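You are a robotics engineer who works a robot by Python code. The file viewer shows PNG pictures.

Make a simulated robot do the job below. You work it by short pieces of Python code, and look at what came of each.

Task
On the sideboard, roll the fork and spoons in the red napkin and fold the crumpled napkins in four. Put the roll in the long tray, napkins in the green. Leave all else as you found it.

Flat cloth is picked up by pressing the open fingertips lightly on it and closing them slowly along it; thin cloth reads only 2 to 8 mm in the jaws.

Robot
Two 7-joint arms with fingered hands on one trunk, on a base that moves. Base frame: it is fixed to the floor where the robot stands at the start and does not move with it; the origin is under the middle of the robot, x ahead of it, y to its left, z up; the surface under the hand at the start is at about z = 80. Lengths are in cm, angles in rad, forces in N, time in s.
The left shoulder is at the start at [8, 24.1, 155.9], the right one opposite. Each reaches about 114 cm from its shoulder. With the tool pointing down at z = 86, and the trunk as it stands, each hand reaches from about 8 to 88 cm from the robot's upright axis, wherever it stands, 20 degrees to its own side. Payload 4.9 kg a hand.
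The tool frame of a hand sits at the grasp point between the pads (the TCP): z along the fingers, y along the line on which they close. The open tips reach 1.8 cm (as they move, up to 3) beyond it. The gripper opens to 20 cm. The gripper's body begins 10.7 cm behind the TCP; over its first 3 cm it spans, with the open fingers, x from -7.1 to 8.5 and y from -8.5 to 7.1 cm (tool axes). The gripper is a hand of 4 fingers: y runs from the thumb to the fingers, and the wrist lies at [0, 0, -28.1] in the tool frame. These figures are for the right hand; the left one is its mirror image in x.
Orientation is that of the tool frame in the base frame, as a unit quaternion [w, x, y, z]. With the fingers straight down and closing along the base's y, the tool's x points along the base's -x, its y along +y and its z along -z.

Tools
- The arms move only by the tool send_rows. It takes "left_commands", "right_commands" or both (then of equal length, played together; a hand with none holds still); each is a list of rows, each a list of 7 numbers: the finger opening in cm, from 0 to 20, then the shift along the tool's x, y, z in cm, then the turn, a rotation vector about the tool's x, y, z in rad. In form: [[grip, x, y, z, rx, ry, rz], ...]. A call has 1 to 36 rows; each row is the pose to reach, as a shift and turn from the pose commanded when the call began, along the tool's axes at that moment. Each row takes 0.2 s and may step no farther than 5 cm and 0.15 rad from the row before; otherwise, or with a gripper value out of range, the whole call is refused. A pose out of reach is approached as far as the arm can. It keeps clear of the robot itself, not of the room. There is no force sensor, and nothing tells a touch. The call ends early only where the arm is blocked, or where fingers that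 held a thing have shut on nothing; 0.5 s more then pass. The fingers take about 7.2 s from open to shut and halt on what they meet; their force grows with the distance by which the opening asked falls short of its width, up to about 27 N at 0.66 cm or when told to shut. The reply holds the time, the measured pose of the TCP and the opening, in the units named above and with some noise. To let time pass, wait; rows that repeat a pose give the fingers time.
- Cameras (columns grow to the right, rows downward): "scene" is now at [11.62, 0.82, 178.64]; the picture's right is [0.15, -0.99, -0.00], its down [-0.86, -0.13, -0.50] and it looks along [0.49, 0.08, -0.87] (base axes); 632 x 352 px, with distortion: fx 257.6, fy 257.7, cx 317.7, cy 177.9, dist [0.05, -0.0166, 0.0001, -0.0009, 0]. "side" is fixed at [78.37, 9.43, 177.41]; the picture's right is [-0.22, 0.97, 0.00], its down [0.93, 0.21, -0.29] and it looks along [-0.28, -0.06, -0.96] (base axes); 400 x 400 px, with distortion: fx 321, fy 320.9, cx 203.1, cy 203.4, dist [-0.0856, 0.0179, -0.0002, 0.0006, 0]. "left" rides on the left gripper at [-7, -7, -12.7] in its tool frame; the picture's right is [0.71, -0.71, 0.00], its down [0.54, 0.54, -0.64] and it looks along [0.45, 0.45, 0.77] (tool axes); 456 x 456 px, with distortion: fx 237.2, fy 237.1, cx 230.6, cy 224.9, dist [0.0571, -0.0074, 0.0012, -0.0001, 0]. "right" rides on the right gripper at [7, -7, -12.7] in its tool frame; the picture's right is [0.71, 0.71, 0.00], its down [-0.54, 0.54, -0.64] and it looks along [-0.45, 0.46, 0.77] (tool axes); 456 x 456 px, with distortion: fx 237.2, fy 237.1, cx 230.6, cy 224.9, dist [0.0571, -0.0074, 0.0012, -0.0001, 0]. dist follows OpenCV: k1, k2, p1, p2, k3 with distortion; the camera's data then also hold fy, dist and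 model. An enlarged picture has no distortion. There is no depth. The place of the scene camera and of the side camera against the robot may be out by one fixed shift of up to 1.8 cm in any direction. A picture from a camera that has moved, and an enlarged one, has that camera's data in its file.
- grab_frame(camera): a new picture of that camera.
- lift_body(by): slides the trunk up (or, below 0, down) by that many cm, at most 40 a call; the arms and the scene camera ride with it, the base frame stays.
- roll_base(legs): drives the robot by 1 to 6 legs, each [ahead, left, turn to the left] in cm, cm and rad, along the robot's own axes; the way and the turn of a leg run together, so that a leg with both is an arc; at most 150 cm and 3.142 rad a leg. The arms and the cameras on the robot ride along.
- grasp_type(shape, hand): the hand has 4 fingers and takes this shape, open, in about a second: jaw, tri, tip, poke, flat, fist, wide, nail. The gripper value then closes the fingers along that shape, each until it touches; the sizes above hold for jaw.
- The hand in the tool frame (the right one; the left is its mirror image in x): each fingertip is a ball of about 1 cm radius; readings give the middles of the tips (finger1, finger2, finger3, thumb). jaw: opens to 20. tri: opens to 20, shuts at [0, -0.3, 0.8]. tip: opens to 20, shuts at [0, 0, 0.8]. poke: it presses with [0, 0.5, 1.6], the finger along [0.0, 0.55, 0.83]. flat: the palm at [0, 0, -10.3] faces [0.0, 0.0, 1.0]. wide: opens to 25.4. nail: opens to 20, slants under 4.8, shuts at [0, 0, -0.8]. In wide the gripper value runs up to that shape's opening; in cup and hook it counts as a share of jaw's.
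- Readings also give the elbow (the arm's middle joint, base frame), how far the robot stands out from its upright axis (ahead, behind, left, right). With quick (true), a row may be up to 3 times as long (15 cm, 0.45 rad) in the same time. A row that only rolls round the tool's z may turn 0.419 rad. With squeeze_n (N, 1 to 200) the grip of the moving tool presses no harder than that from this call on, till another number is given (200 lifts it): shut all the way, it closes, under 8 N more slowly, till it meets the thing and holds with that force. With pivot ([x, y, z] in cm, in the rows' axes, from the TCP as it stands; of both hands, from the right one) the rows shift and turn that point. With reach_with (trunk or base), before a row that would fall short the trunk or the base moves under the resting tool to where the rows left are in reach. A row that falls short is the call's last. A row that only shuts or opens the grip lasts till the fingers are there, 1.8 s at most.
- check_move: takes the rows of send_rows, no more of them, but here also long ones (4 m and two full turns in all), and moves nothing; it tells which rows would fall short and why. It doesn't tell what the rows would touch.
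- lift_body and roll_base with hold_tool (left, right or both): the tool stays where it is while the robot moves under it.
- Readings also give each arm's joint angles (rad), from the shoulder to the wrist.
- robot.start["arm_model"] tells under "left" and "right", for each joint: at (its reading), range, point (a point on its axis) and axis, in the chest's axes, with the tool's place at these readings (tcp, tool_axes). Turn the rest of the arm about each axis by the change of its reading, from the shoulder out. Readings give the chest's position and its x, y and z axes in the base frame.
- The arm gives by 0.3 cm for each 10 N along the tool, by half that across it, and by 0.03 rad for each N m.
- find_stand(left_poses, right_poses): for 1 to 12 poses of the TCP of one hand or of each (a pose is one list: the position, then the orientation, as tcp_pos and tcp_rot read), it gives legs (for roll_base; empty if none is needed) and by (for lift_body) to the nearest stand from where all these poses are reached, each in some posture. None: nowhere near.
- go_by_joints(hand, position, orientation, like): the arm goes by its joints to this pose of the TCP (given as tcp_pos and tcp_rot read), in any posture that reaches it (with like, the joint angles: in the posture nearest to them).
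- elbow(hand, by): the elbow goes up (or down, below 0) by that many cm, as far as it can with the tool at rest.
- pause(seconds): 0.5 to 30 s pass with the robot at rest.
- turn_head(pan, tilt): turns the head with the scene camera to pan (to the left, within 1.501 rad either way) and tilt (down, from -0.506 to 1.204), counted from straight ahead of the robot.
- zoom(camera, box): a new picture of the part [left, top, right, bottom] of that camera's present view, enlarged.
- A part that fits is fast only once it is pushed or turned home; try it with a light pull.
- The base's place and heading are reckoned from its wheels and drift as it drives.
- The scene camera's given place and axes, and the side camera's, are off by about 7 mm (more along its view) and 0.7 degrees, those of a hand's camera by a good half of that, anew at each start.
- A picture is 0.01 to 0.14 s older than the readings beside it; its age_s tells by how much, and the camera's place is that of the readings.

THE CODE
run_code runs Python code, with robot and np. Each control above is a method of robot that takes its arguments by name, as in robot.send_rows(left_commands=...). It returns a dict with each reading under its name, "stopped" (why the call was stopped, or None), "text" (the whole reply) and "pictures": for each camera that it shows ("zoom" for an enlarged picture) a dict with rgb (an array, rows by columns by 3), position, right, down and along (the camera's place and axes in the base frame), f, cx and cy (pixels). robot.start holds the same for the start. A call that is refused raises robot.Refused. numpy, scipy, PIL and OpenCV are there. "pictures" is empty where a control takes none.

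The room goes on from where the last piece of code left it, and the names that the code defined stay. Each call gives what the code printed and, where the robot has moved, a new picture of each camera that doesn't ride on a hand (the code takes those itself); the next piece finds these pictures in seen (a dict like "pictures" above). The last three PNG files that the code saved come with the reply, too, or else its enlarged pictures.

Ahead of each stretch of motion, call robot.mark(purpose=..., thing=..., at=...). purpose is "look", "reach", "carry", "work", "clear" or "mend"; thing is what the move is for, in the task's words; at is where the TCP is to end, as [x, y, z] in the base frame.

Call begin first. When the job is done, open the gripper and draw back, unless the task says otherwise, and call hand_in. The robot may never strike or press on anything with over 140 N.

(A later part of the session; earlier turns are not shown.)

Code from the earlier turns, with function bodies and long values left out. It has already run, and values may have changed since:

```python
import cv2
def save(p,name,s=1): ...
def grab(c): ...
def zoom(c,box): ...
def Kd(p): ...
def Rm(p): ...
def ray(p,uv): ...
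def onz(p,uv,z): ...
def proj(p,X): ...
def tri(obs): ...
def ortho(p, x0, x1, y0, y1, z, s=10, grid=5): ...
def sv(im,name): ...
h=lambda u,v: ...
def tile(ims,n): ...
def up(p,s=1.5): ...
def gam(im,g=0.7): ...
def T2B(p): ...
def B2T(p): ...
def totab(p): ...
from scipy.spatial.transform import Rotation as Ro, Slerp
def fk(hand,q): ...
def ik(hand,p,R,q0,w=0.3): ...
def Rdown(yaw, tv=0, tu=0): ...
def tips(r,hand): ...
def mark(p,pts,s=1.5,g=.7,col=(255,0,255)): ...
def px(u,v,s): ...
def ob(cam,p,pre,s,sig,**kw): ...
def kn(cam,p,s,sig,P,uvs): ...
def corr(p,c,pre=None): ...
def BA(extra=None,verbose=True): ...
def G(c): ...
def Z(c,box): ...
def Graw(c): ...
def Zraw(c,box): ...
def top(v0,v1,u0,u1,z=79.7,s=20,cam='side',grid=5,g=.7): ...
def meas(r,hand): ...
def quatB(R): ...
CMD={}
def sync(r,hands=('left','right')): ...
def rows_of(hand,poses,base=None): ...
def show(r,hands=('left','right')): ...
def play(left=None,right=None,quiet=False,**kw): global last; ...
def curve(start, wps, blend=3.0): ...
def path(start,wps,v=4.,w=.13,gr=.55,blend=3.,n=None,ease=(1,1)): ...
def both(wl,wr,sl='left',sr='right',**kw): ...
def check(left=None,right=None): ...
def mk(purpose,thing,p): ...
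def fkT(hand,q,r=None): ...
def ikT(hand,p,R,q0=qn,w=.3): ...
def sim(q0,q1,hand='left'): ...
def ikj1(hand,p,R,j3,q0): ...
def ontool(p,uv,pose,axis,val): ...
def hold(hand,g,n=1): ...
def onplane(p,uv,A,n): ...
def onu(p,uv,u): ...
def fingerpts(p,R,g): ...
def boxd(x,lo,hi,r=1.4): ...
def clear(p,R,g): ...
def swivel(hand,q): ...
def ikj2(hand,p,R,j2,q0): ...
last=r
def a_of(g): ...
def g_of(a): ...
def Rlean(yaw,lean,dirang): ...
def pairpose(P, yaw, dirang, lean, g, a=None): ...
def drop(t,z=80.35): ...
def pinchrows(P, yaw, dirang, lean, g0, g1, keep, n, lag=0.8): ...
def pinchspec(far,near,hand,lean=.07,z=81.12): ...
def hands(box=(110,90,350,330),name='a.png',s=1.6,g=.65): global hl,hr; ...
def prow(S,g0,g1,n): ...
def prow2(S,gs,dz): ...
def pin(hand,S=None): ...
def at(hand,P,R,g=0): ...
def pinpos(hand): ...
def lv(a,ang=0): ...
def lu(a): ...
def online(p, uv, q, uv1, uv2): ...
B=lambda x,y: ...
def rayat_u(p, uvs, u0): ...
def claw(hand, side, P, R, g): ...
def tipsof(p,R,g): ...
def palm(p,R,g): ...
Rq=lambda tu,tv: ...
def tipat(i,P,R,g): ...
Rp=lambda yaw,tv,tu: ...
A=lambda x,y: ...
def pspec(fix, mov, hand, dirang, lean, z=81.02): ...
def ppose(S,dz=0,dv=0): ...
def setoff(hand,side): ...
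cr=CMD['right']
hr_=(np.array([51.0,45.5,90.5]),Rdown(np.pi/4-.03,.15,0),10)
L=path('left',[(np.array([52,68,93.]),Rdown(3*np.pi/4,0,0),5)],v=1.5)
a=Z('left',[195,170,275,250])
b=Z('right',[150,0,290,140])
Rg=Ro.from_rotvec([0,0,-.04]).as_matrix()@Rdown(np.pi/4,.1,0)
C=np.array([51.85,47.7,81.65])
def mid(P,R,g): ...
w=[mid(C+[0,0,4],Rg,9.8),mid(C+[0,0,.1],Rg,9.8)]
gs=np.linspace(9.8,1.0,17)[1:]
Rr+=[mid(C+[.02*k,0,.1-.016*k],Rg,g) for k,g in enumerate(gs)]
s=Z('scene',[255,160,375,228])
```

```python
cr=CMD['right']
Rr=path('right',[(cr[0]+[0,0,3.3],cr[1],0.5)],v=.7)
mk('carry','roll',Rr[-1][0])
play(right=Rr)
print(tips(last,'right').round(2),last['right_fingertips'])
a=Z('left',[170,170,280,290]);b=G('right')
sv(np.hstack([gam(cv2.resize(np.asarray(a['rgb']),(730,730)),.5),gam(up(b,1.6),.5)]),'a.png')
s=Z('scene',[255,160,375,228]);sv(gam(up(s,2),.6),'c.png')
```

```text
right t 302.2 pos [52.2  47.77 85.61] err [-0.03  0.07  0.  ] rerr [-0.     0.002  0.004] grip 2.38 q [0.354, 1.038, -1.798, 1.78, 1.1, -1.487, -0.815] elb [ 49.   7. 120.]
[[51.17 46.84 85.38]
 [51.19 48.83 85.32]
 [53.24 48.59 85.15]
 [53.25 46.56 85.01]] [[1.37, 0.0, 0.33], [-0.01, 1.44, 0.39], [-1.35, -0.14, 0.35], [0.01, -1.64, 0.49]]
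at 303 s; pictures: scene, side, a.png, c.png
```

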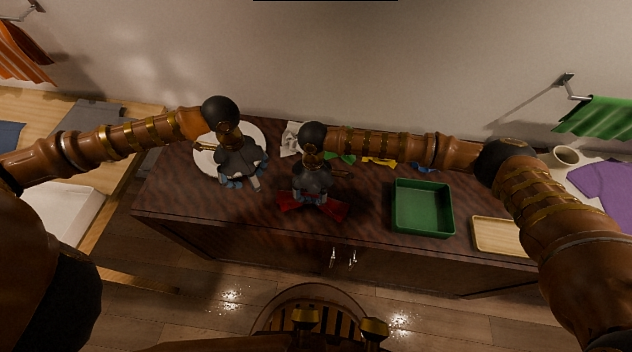

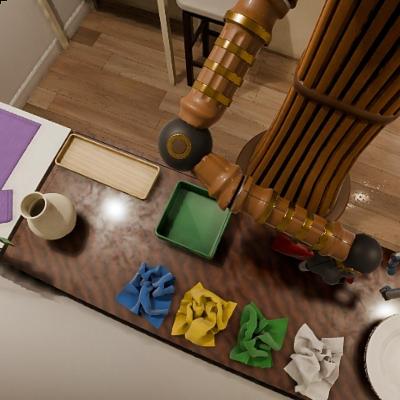

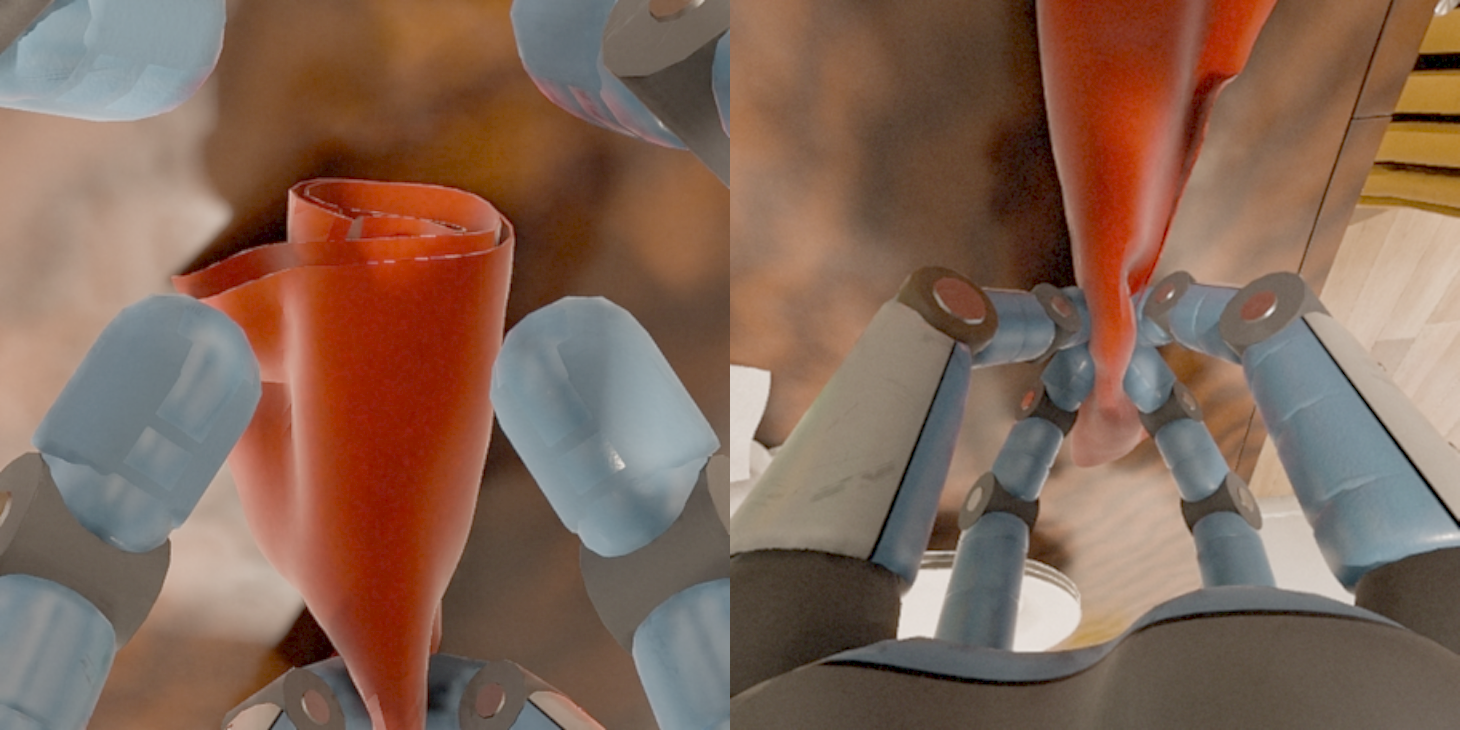

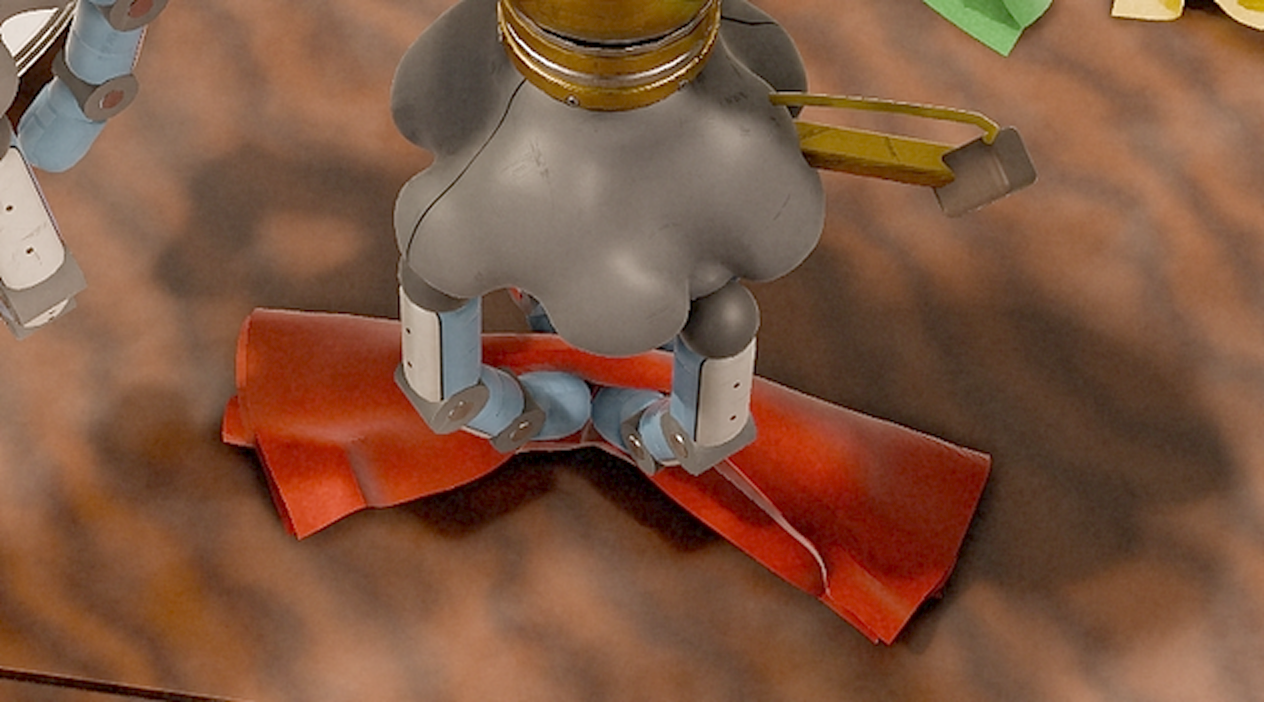

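```python
cr=CMD['right']
Rr=path('right',[(cr[0]+[0,0,2.0],cr[1],0.5)],v=.6)
play(right=Rr)
print(tips(last,'right').round(2),last['right_fingertips'])
a=Z('left',[170,170,280,290]);b=G('right')
sv(np.hstack([gam(cv2.resize(np.asarray(a['rgb']),(730,730)),.5),gam(up(b,1.6),.5)]),'a.png')
s=Z('scene',[255,160,375,228]);sv(gam(up(s,2),.6),'c.png')
d=Z('side',[255,215,365,305]);sv(gam(up(d,2),.6),'b.png')
```

```text
right t 304.9 pos [52.22 47.68 87.59] err [-0.01 -0.01 -0.02] rerr [0.001 0.    0.006] grip 2.07 q [0.356, 1.065, -1.785, 1.81, 1.127, -1.504, -0.799] elb [ 49.   6. 121.]
[[51.17 46.94 87.27]
 [51.15 48.63 87.33]
 [53.28 48.27 87.12]
 [53.14 46.68 87.  ]] [[1.25, 0.15, 0.42], [0.12, 1.4, 0.37], [-1.2, -0.32, 0.36], [-0.02, -1.4, 0.49]]
at 308 s; pictures: scene, side, a.png, c.png, b.png
```

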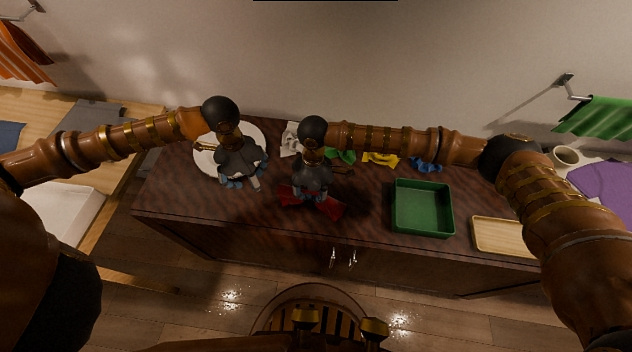

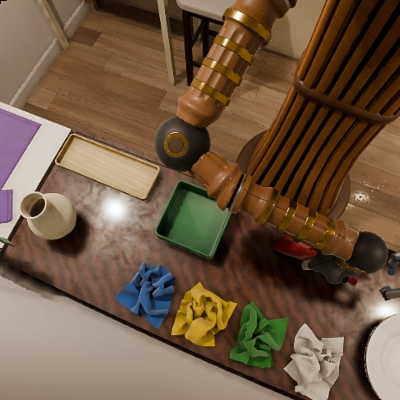

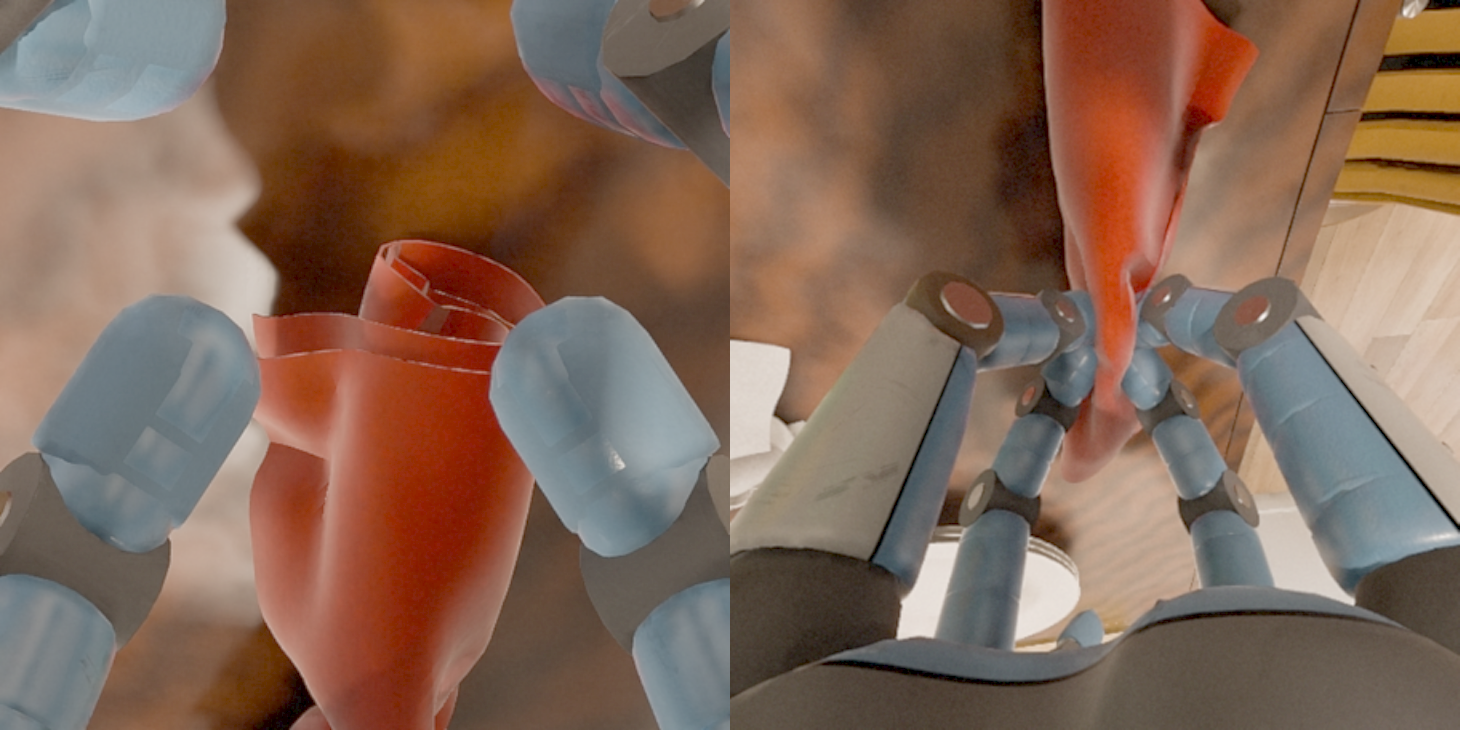

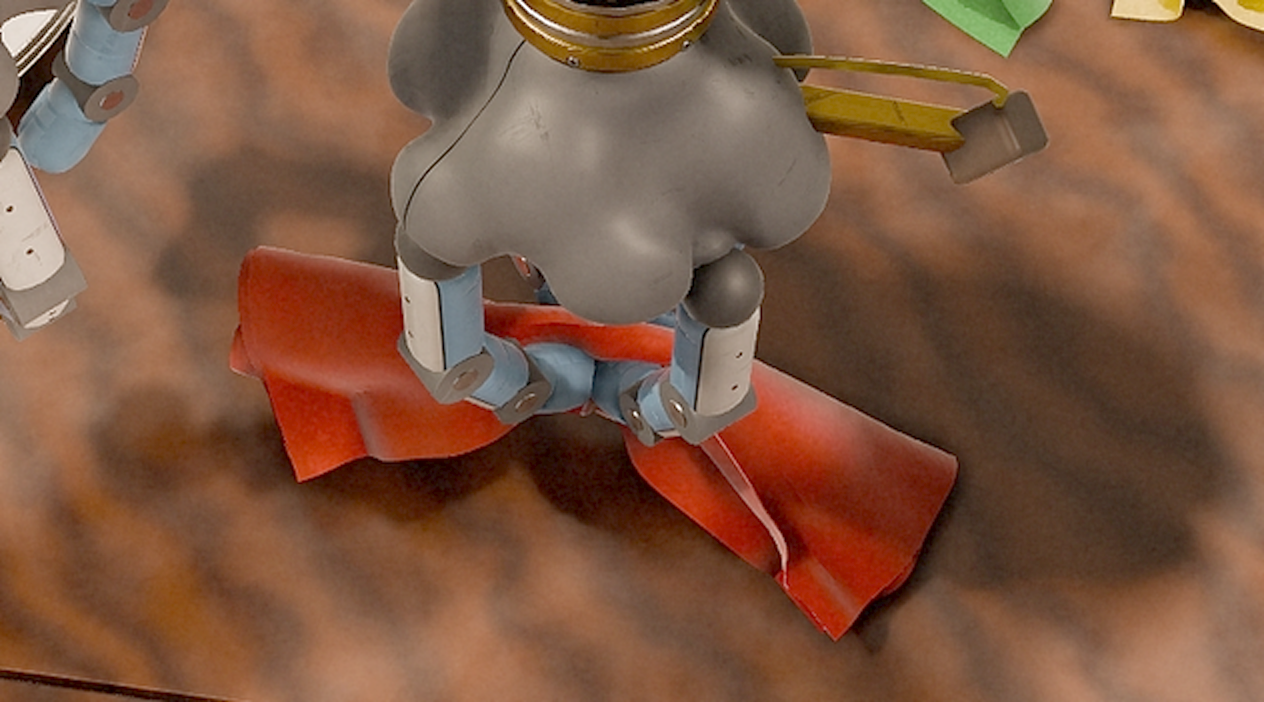

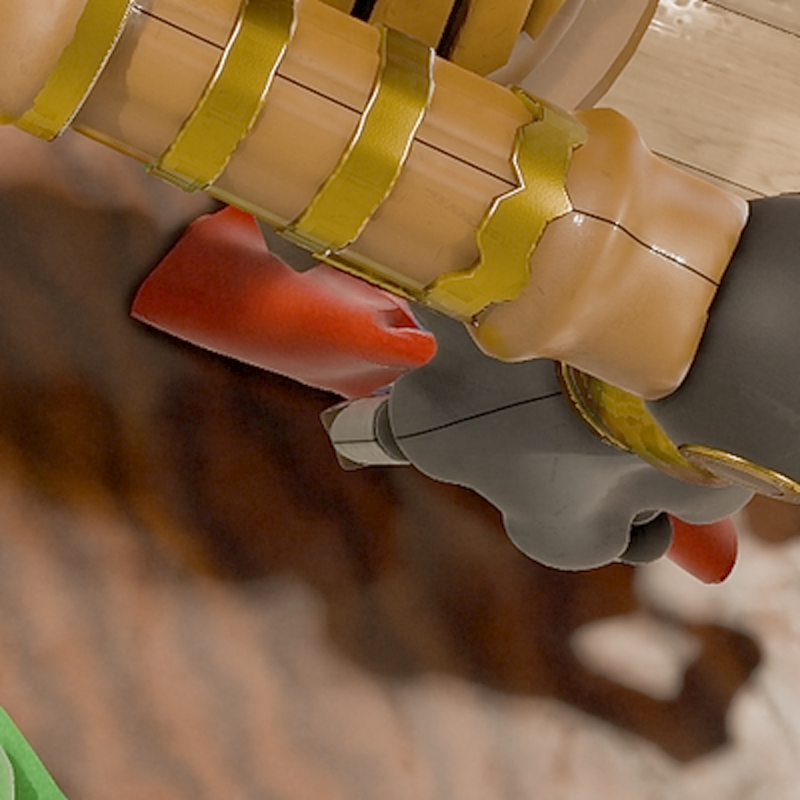

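```python
cr=CMD['right']
p0=cr[0]+[0,0,-4.7]
Rr=path('right',[(p0,cr[1],.5)],v=1.2)
Rg=Ro.from_rotvec([0,0,-.04]).as_matrix()@Rdown(np.pi/4,0,0)
Rr+=path(Rr[-1],[(p0+[0,0,.3],cr[1],4),mid((51.7,45.6,84.6),Rg,10)],v=1.5,blend=1)
mk('mend','roll',Rr[-1][0])
play(right=Rr)
a=Z('left',[170,170,280,290]);b=G('right')
sv(np.hstack([gam(cv2.resize(np.asarray(a['rgb']),(730,730)),.5),gam(up(b,1.6),.5)]),'a.png')
s=Z('scene',[255,160,375,228]);sv(gam(up(s,2),.6),'c.png')
d=Z('side',[255,215,365,305]);sv(gam(up(d,2),.6),'b.png')
```

```text
right t 315.1 pos [51.69 45.6  85.4 ] err [-0.01  0.    0.  ] rerr [-0.001 -0.003  0.006] grip 9.79 q [0.412, 1.054, -1.876, 1.887, 0.977, -1.477, -0.735] elb [ 48.   5. 120.]
at 315 s; pictures: scene, side, a.png, c.png, b.png
```

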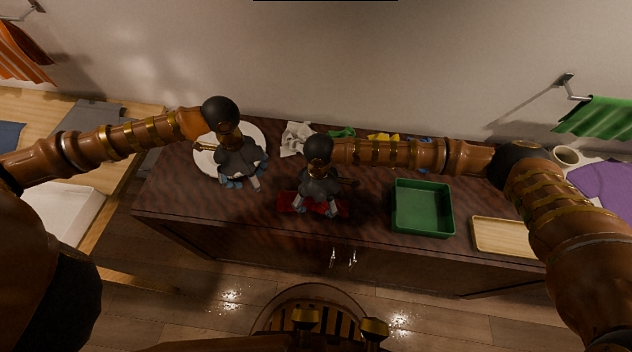

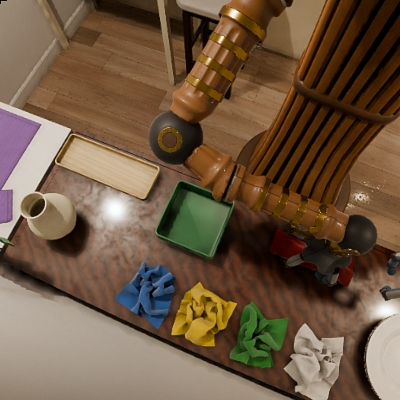

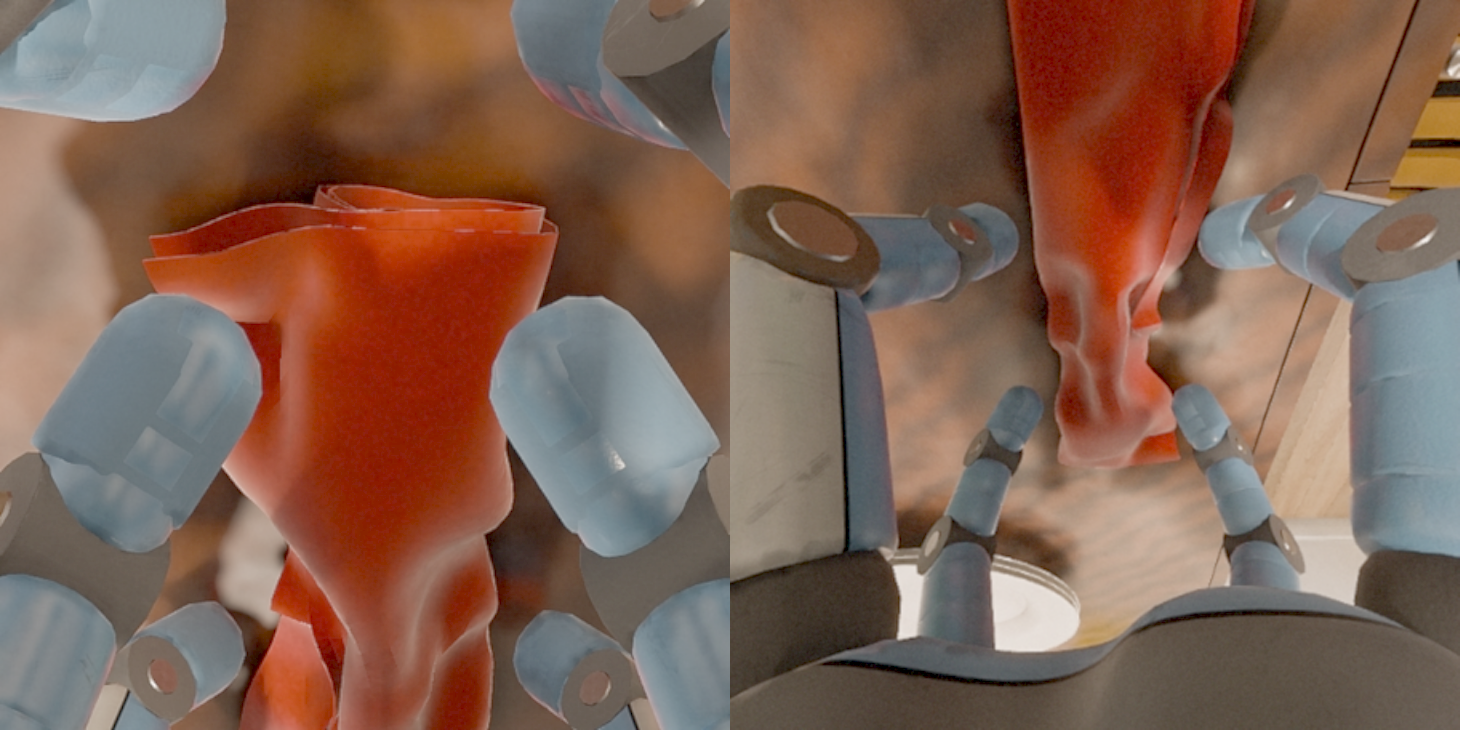

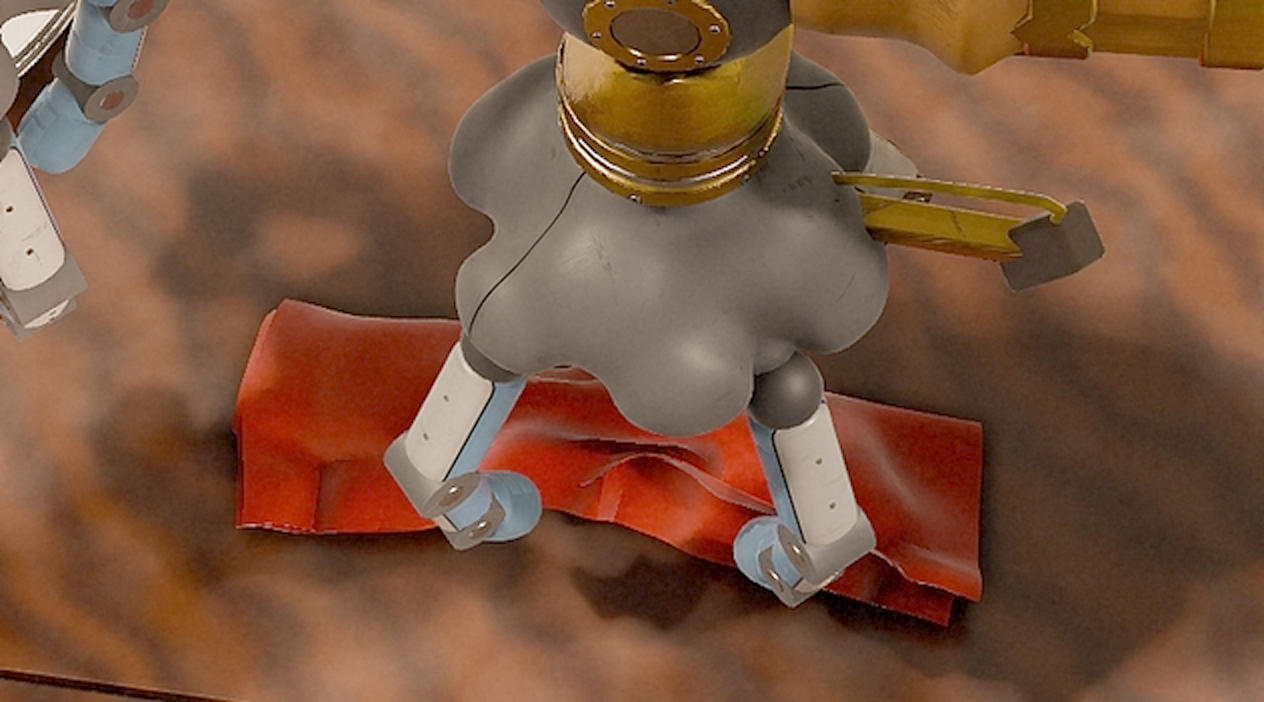

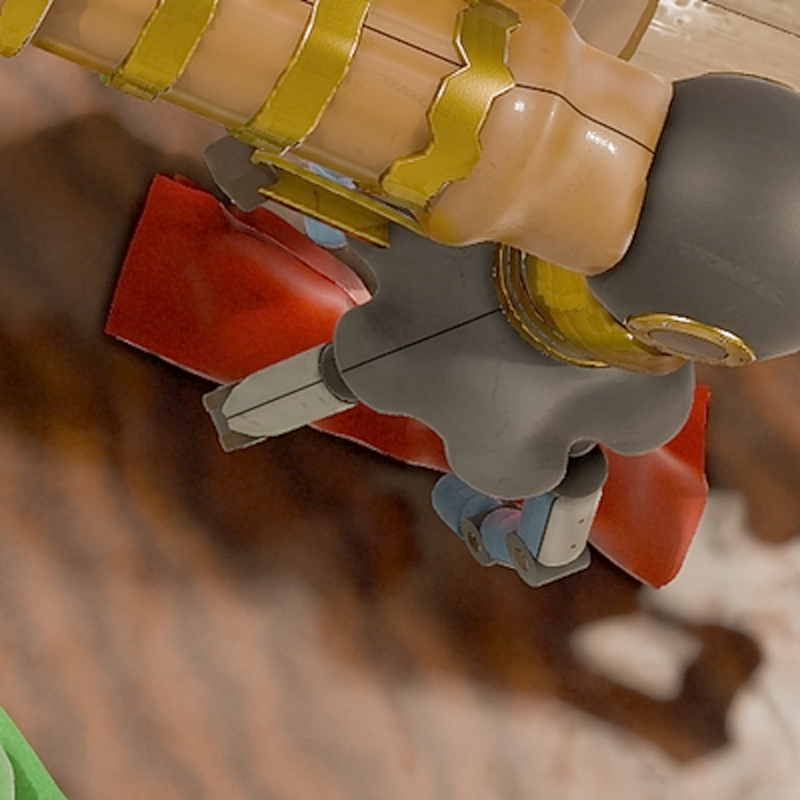

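```python
RgR=Ro.from_rotvec([0,0,-.04]).as_matrix()@Rdown(np.pi/4,0,-.04)
RgL=Ro.from_rotvec([0,0,-.04]).as_matrix()@Rdown(3*np.pi/4,0,.04)
wr=[mid((51.2,39.3,86.5),RgR,10)];wl=[mid((52.3,56.6,86.5),RgL,9.6)]
L,R_=both(wl,wr,v=2)
check(left=L,right=R_)
mk('reach','roll',wr[-1][0])
play(left=L,right=R_)
hands((60,40,400,380),'b.png',s=1.6,g=.55)
s=Z('scene',[255,160,375,228]);sv(gam(up(s,2),.6),'c.png')
sv(top(40,70,30,68,z=80.4,s=26),'a.png')
```

```text
every row is in reach
left fingertips at the last pose, as now bent (base frame): [[59.2, 50.0, 86.4], [58.2, 45.1, 86.6], [63.1, 44.1, 86.6], [64.1, 48.9, 86.4]]
right fingertips at the last pose, as now bent (base frame): [[52.2, 26.9, 86.2], [53.9, 35.0, 86.7], [62.0, 33.4, 86.6], [60.4, 25.2, 86.2]]
left t 317.7 pos [52.33 56.67 87.28] err [ 0.03  0.04 -0.02] rerr [-0.     0.004 -0.   ] grip 9.63 q [1.054, 1.007, -1.957, 2.121, 0.916, -1.543, -1.222] elb [ 33.  95. 118.]
right t 317.7 pos [51.17 39.22 87.26] err [-0.03 -0.05 -0.04] rerr [-0.005  0.003  0.004] grip 9.79 q [0.604, 1.091, -1.932, 2.028, 0.981, -1.457, -0.782] elb [ 46.  -3. 121.]
at 318 s; pictures: scene, side, b.png, c.png, a.png
```

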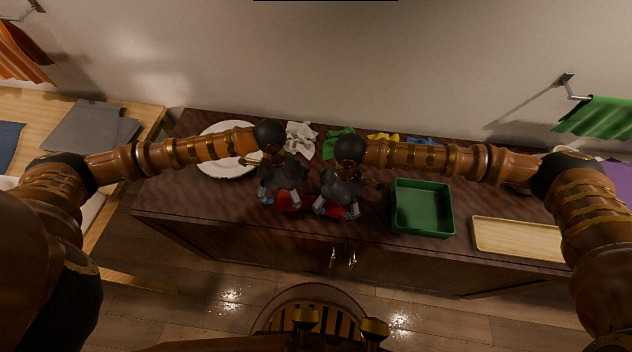

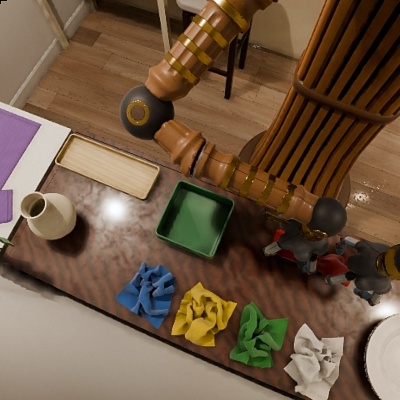

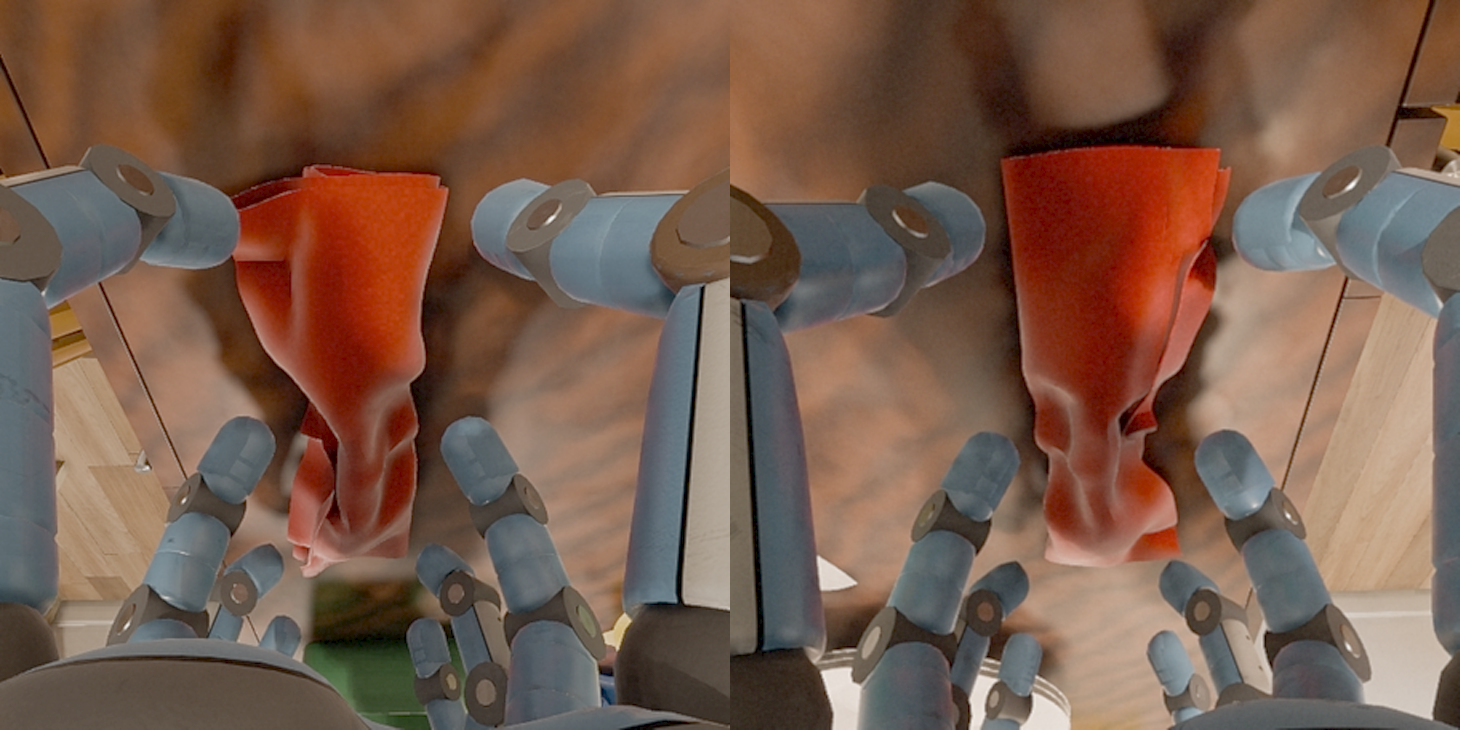

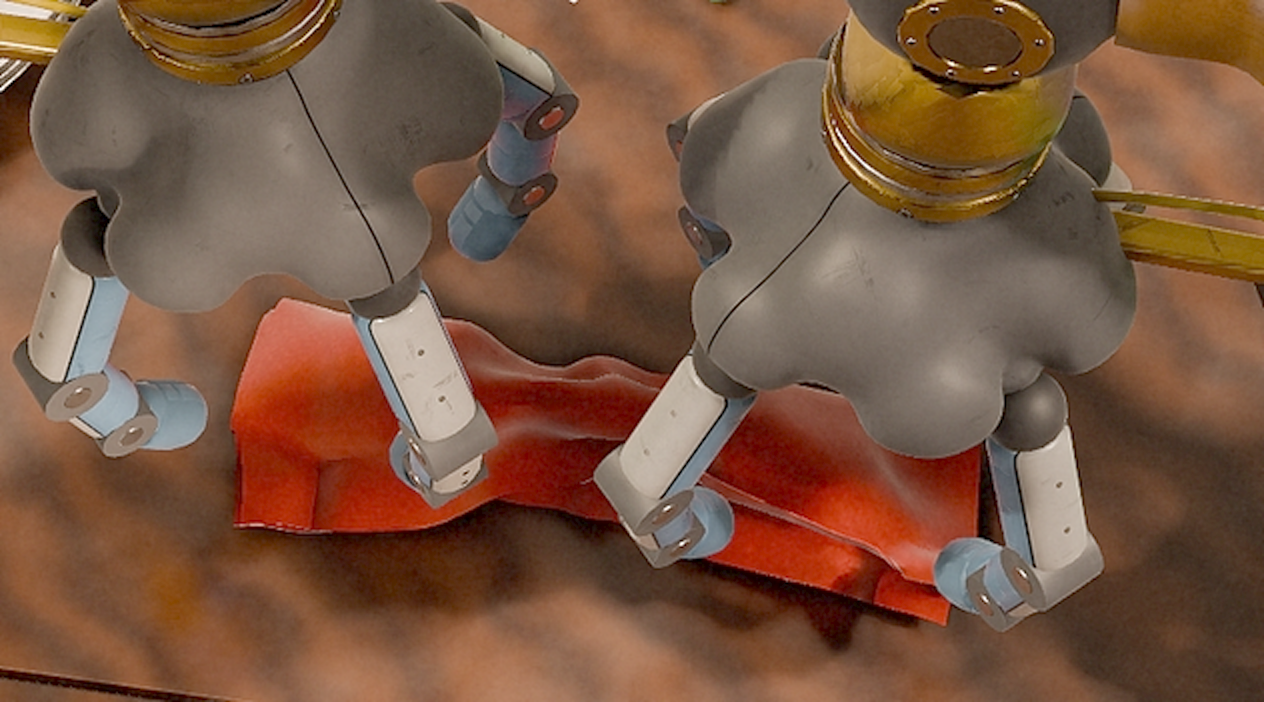

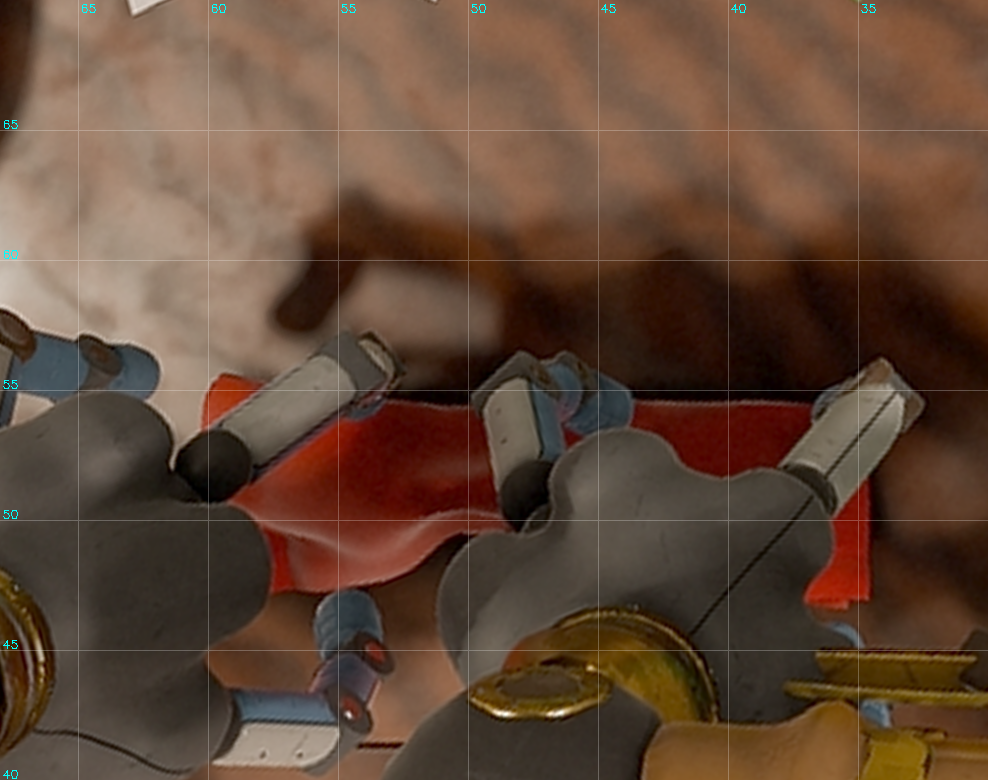

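```python
CL=np.array([52.4,56.0,81.3]);CR=np.array([51.2,38.9,81.3])
L,R_=both([mid(CL,RgL,9.6)],[mid(CR,RgR,10)],v=1.5)
n=14
dz=np.interp(range(n),[0,4,9,n-1],[-.02,-.08,-.3,-.35])
L+=[mid(CL+[0,0,d],RgL,g) for g,d in zip(np.linspace(9.6,2.6,n+1)[1:],dz)]
R_+=[mid(CR+[.03*k,0,d],RgR,g) for k,(g,d) in enumerate(zip(np.linspace(10,3.0,n+1)[1:],dz))]
mk('reach','roll',R_[-1][0])
play(left=L,right=R_,squeeze_n=10)
print(tips(last,'left').round(2),last['left_fingertips']);print(tips(last,'right').round(2),last['right_fingertips'])
hands((60,40,400,380),'b.png',s=1.6,g=.55)
s=Z('scene',[255,160,375,228]);sv(gam(up(s,2),.6),'c.png')
```

```text
left t 325.1 pos [52.46 55.98 81.77] err [ 0.06 -0.05  0.02] rerr [ 0.     0.006 -0.003] grip 3.98 q [1.04, 0.96, -2.023, 2.019, 0.85, -1.463, -1.248] elb [ 33.  93. 116.]
right t 325.1 pos [51.66 39.02 82.01] err [0.08 0.15 0.26] rerr [ 0.006 -0.005  0.006] grip 3.78 q [0.611, 1.049, -2.0, 1.937, 0.918, -1.365, -0.822] elb [ 45.  -2. 119.]
[[51.22 57.29 81.51]
 [50.32 54.47 81.1 ]
 [54.53 54.07 81.17]
 [54.2  57.5  81.31]] [[-1.81, 0.02, 0.22], [-0.35, 2.58, 0.75], [2.79, -0.25, 0.66], [0.05, -2.32, 0.39]]
[[50.25 37.91 81.61]
 [50.2  40.51 81.67]
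 [53.11 40.36 81.66]
 [53.18 37.48 81.53]] [[1.8, 0.15, 0.34], [0.06, 2.08, 0.4], [-1.96, -0.02, 0.42], [-0.05, -2.17, 0.42]]
at 328 s; pictures: scene, side, b.png, c.png
```

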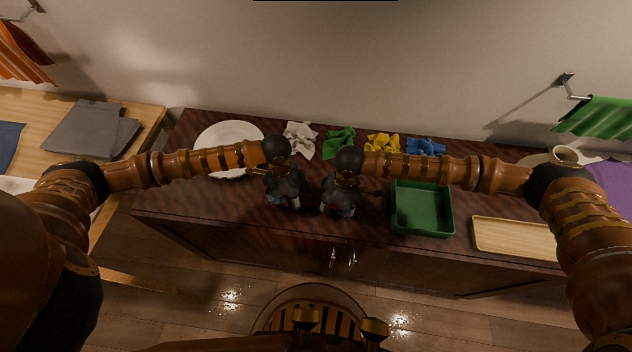

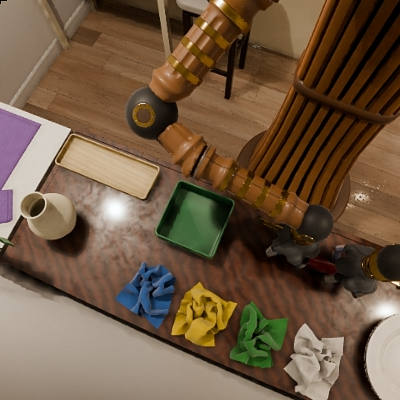

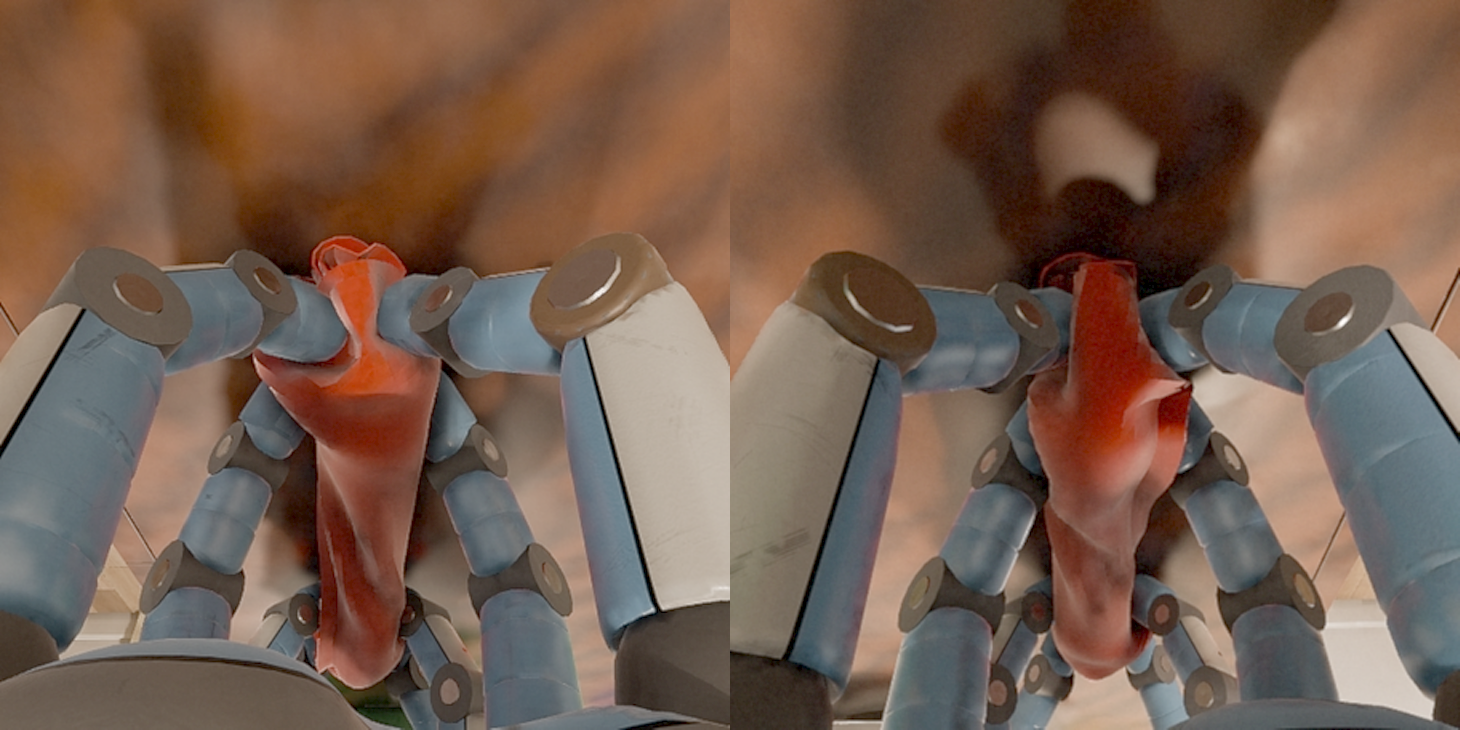

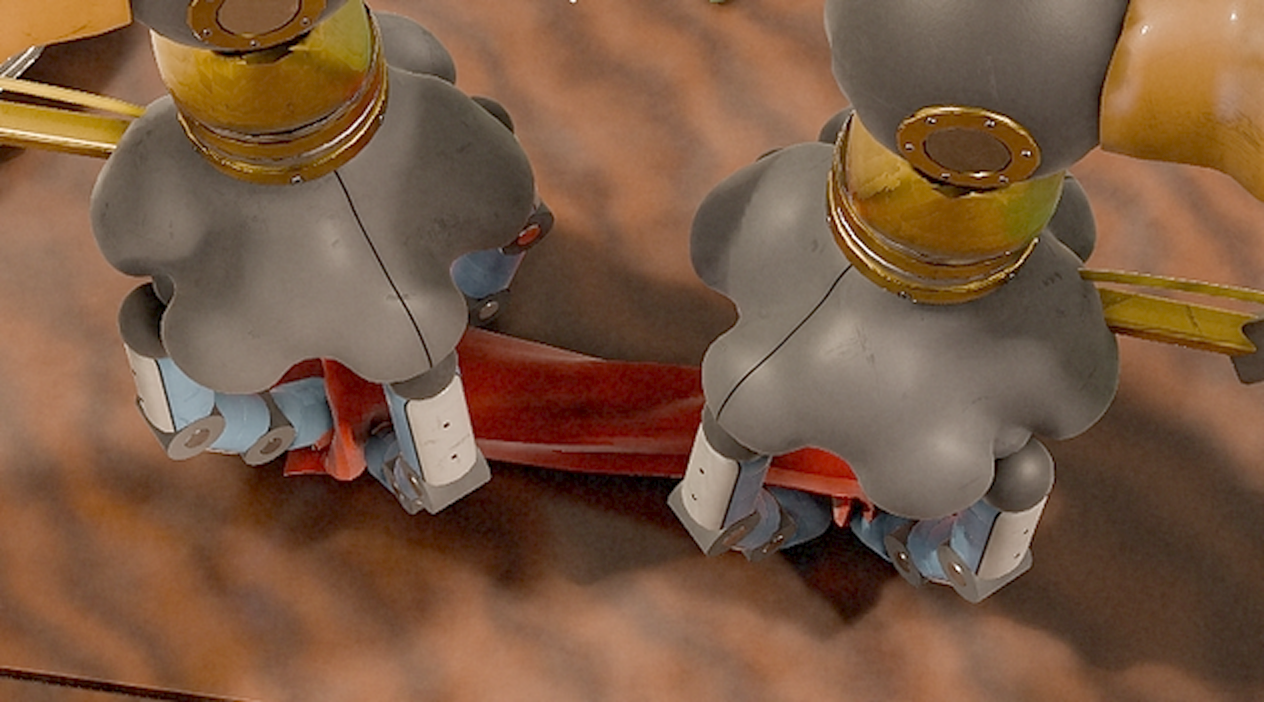

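```python
cl,cr=CMD['left'],CMD['right']
wl=[(cl[0]+[0,.2,1.5],cl[1],2.0),(cl[0]+[-.3,.4,6],cl[1],2.0)];wr=[(cr[0]+[0,-.2,1.7],cr[1],2.0),(cr[0]+[.1,-.4,6],cr[1],2.0)]
L,R_=both(wl,wr,v=[.6,1.2],blend=.5)
mk('carry','roll',R_[-1][0])
play(left=L,right=R_)
print(tips(last,'left').round(2),last['left_fingertips']);print(tips(last,'right').round(2),last['right_fingertips'])
hands((60,40,400,380),'b.png',s=1.6,g=.55)
s=Z('scene',[255,160,375,228]);sv(gam(up(s,2),.6),'c.png')
d=Z('side',[255,215,365,305]);sv(gam(up(d,2),.6),'a.png')
```

```text
left t 330.3 pos [52.16 56.35 87.74] err [ 0.05 -0.09 -0.01] rerr [-0.002  0.004 -0.003] grip 3.16 q [1.045, 1.012, -1.953, 2.131, 0.923, -1.548, -1.208] elb [ 33.  95. 118.]
right t 330.3 pos [51.68 38.65 87.73] err [-0.01  0.18 -0.02] rerr [ 0.004 -0.002  0.008] grip 2.73 q [0.62, 1.103, -1.93, 2.035, 0.988, -1.447, -0.796] elb [ 46.  -3. 122.]
[[51.13 57.31 87.44]
 [49.93 54.88 86.9 ]
 [54.28 54.54 86.96]
 [53.63 57.62 87.16]] [[-1.41, 0.09, 0.26], [-0.45, 2.6, 0.91], [2.75, -0.37, 0.84], [0.04, -1.97, 0.52]]
[[50.69 37.84 87.34]
 [50.29 39.86 87.3 ]
 [52.98 39.9  87.27]
 [52.88 37.45 87.19]] [[1.29, 0.07, 0.35], [0.2, 1.81, 0.48], [-1.79, 0.0, 0.52], [-0.04, -1.72, 0.49]]
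at 331 s; pictures: scene, side, b.png, c.png, a.png
```

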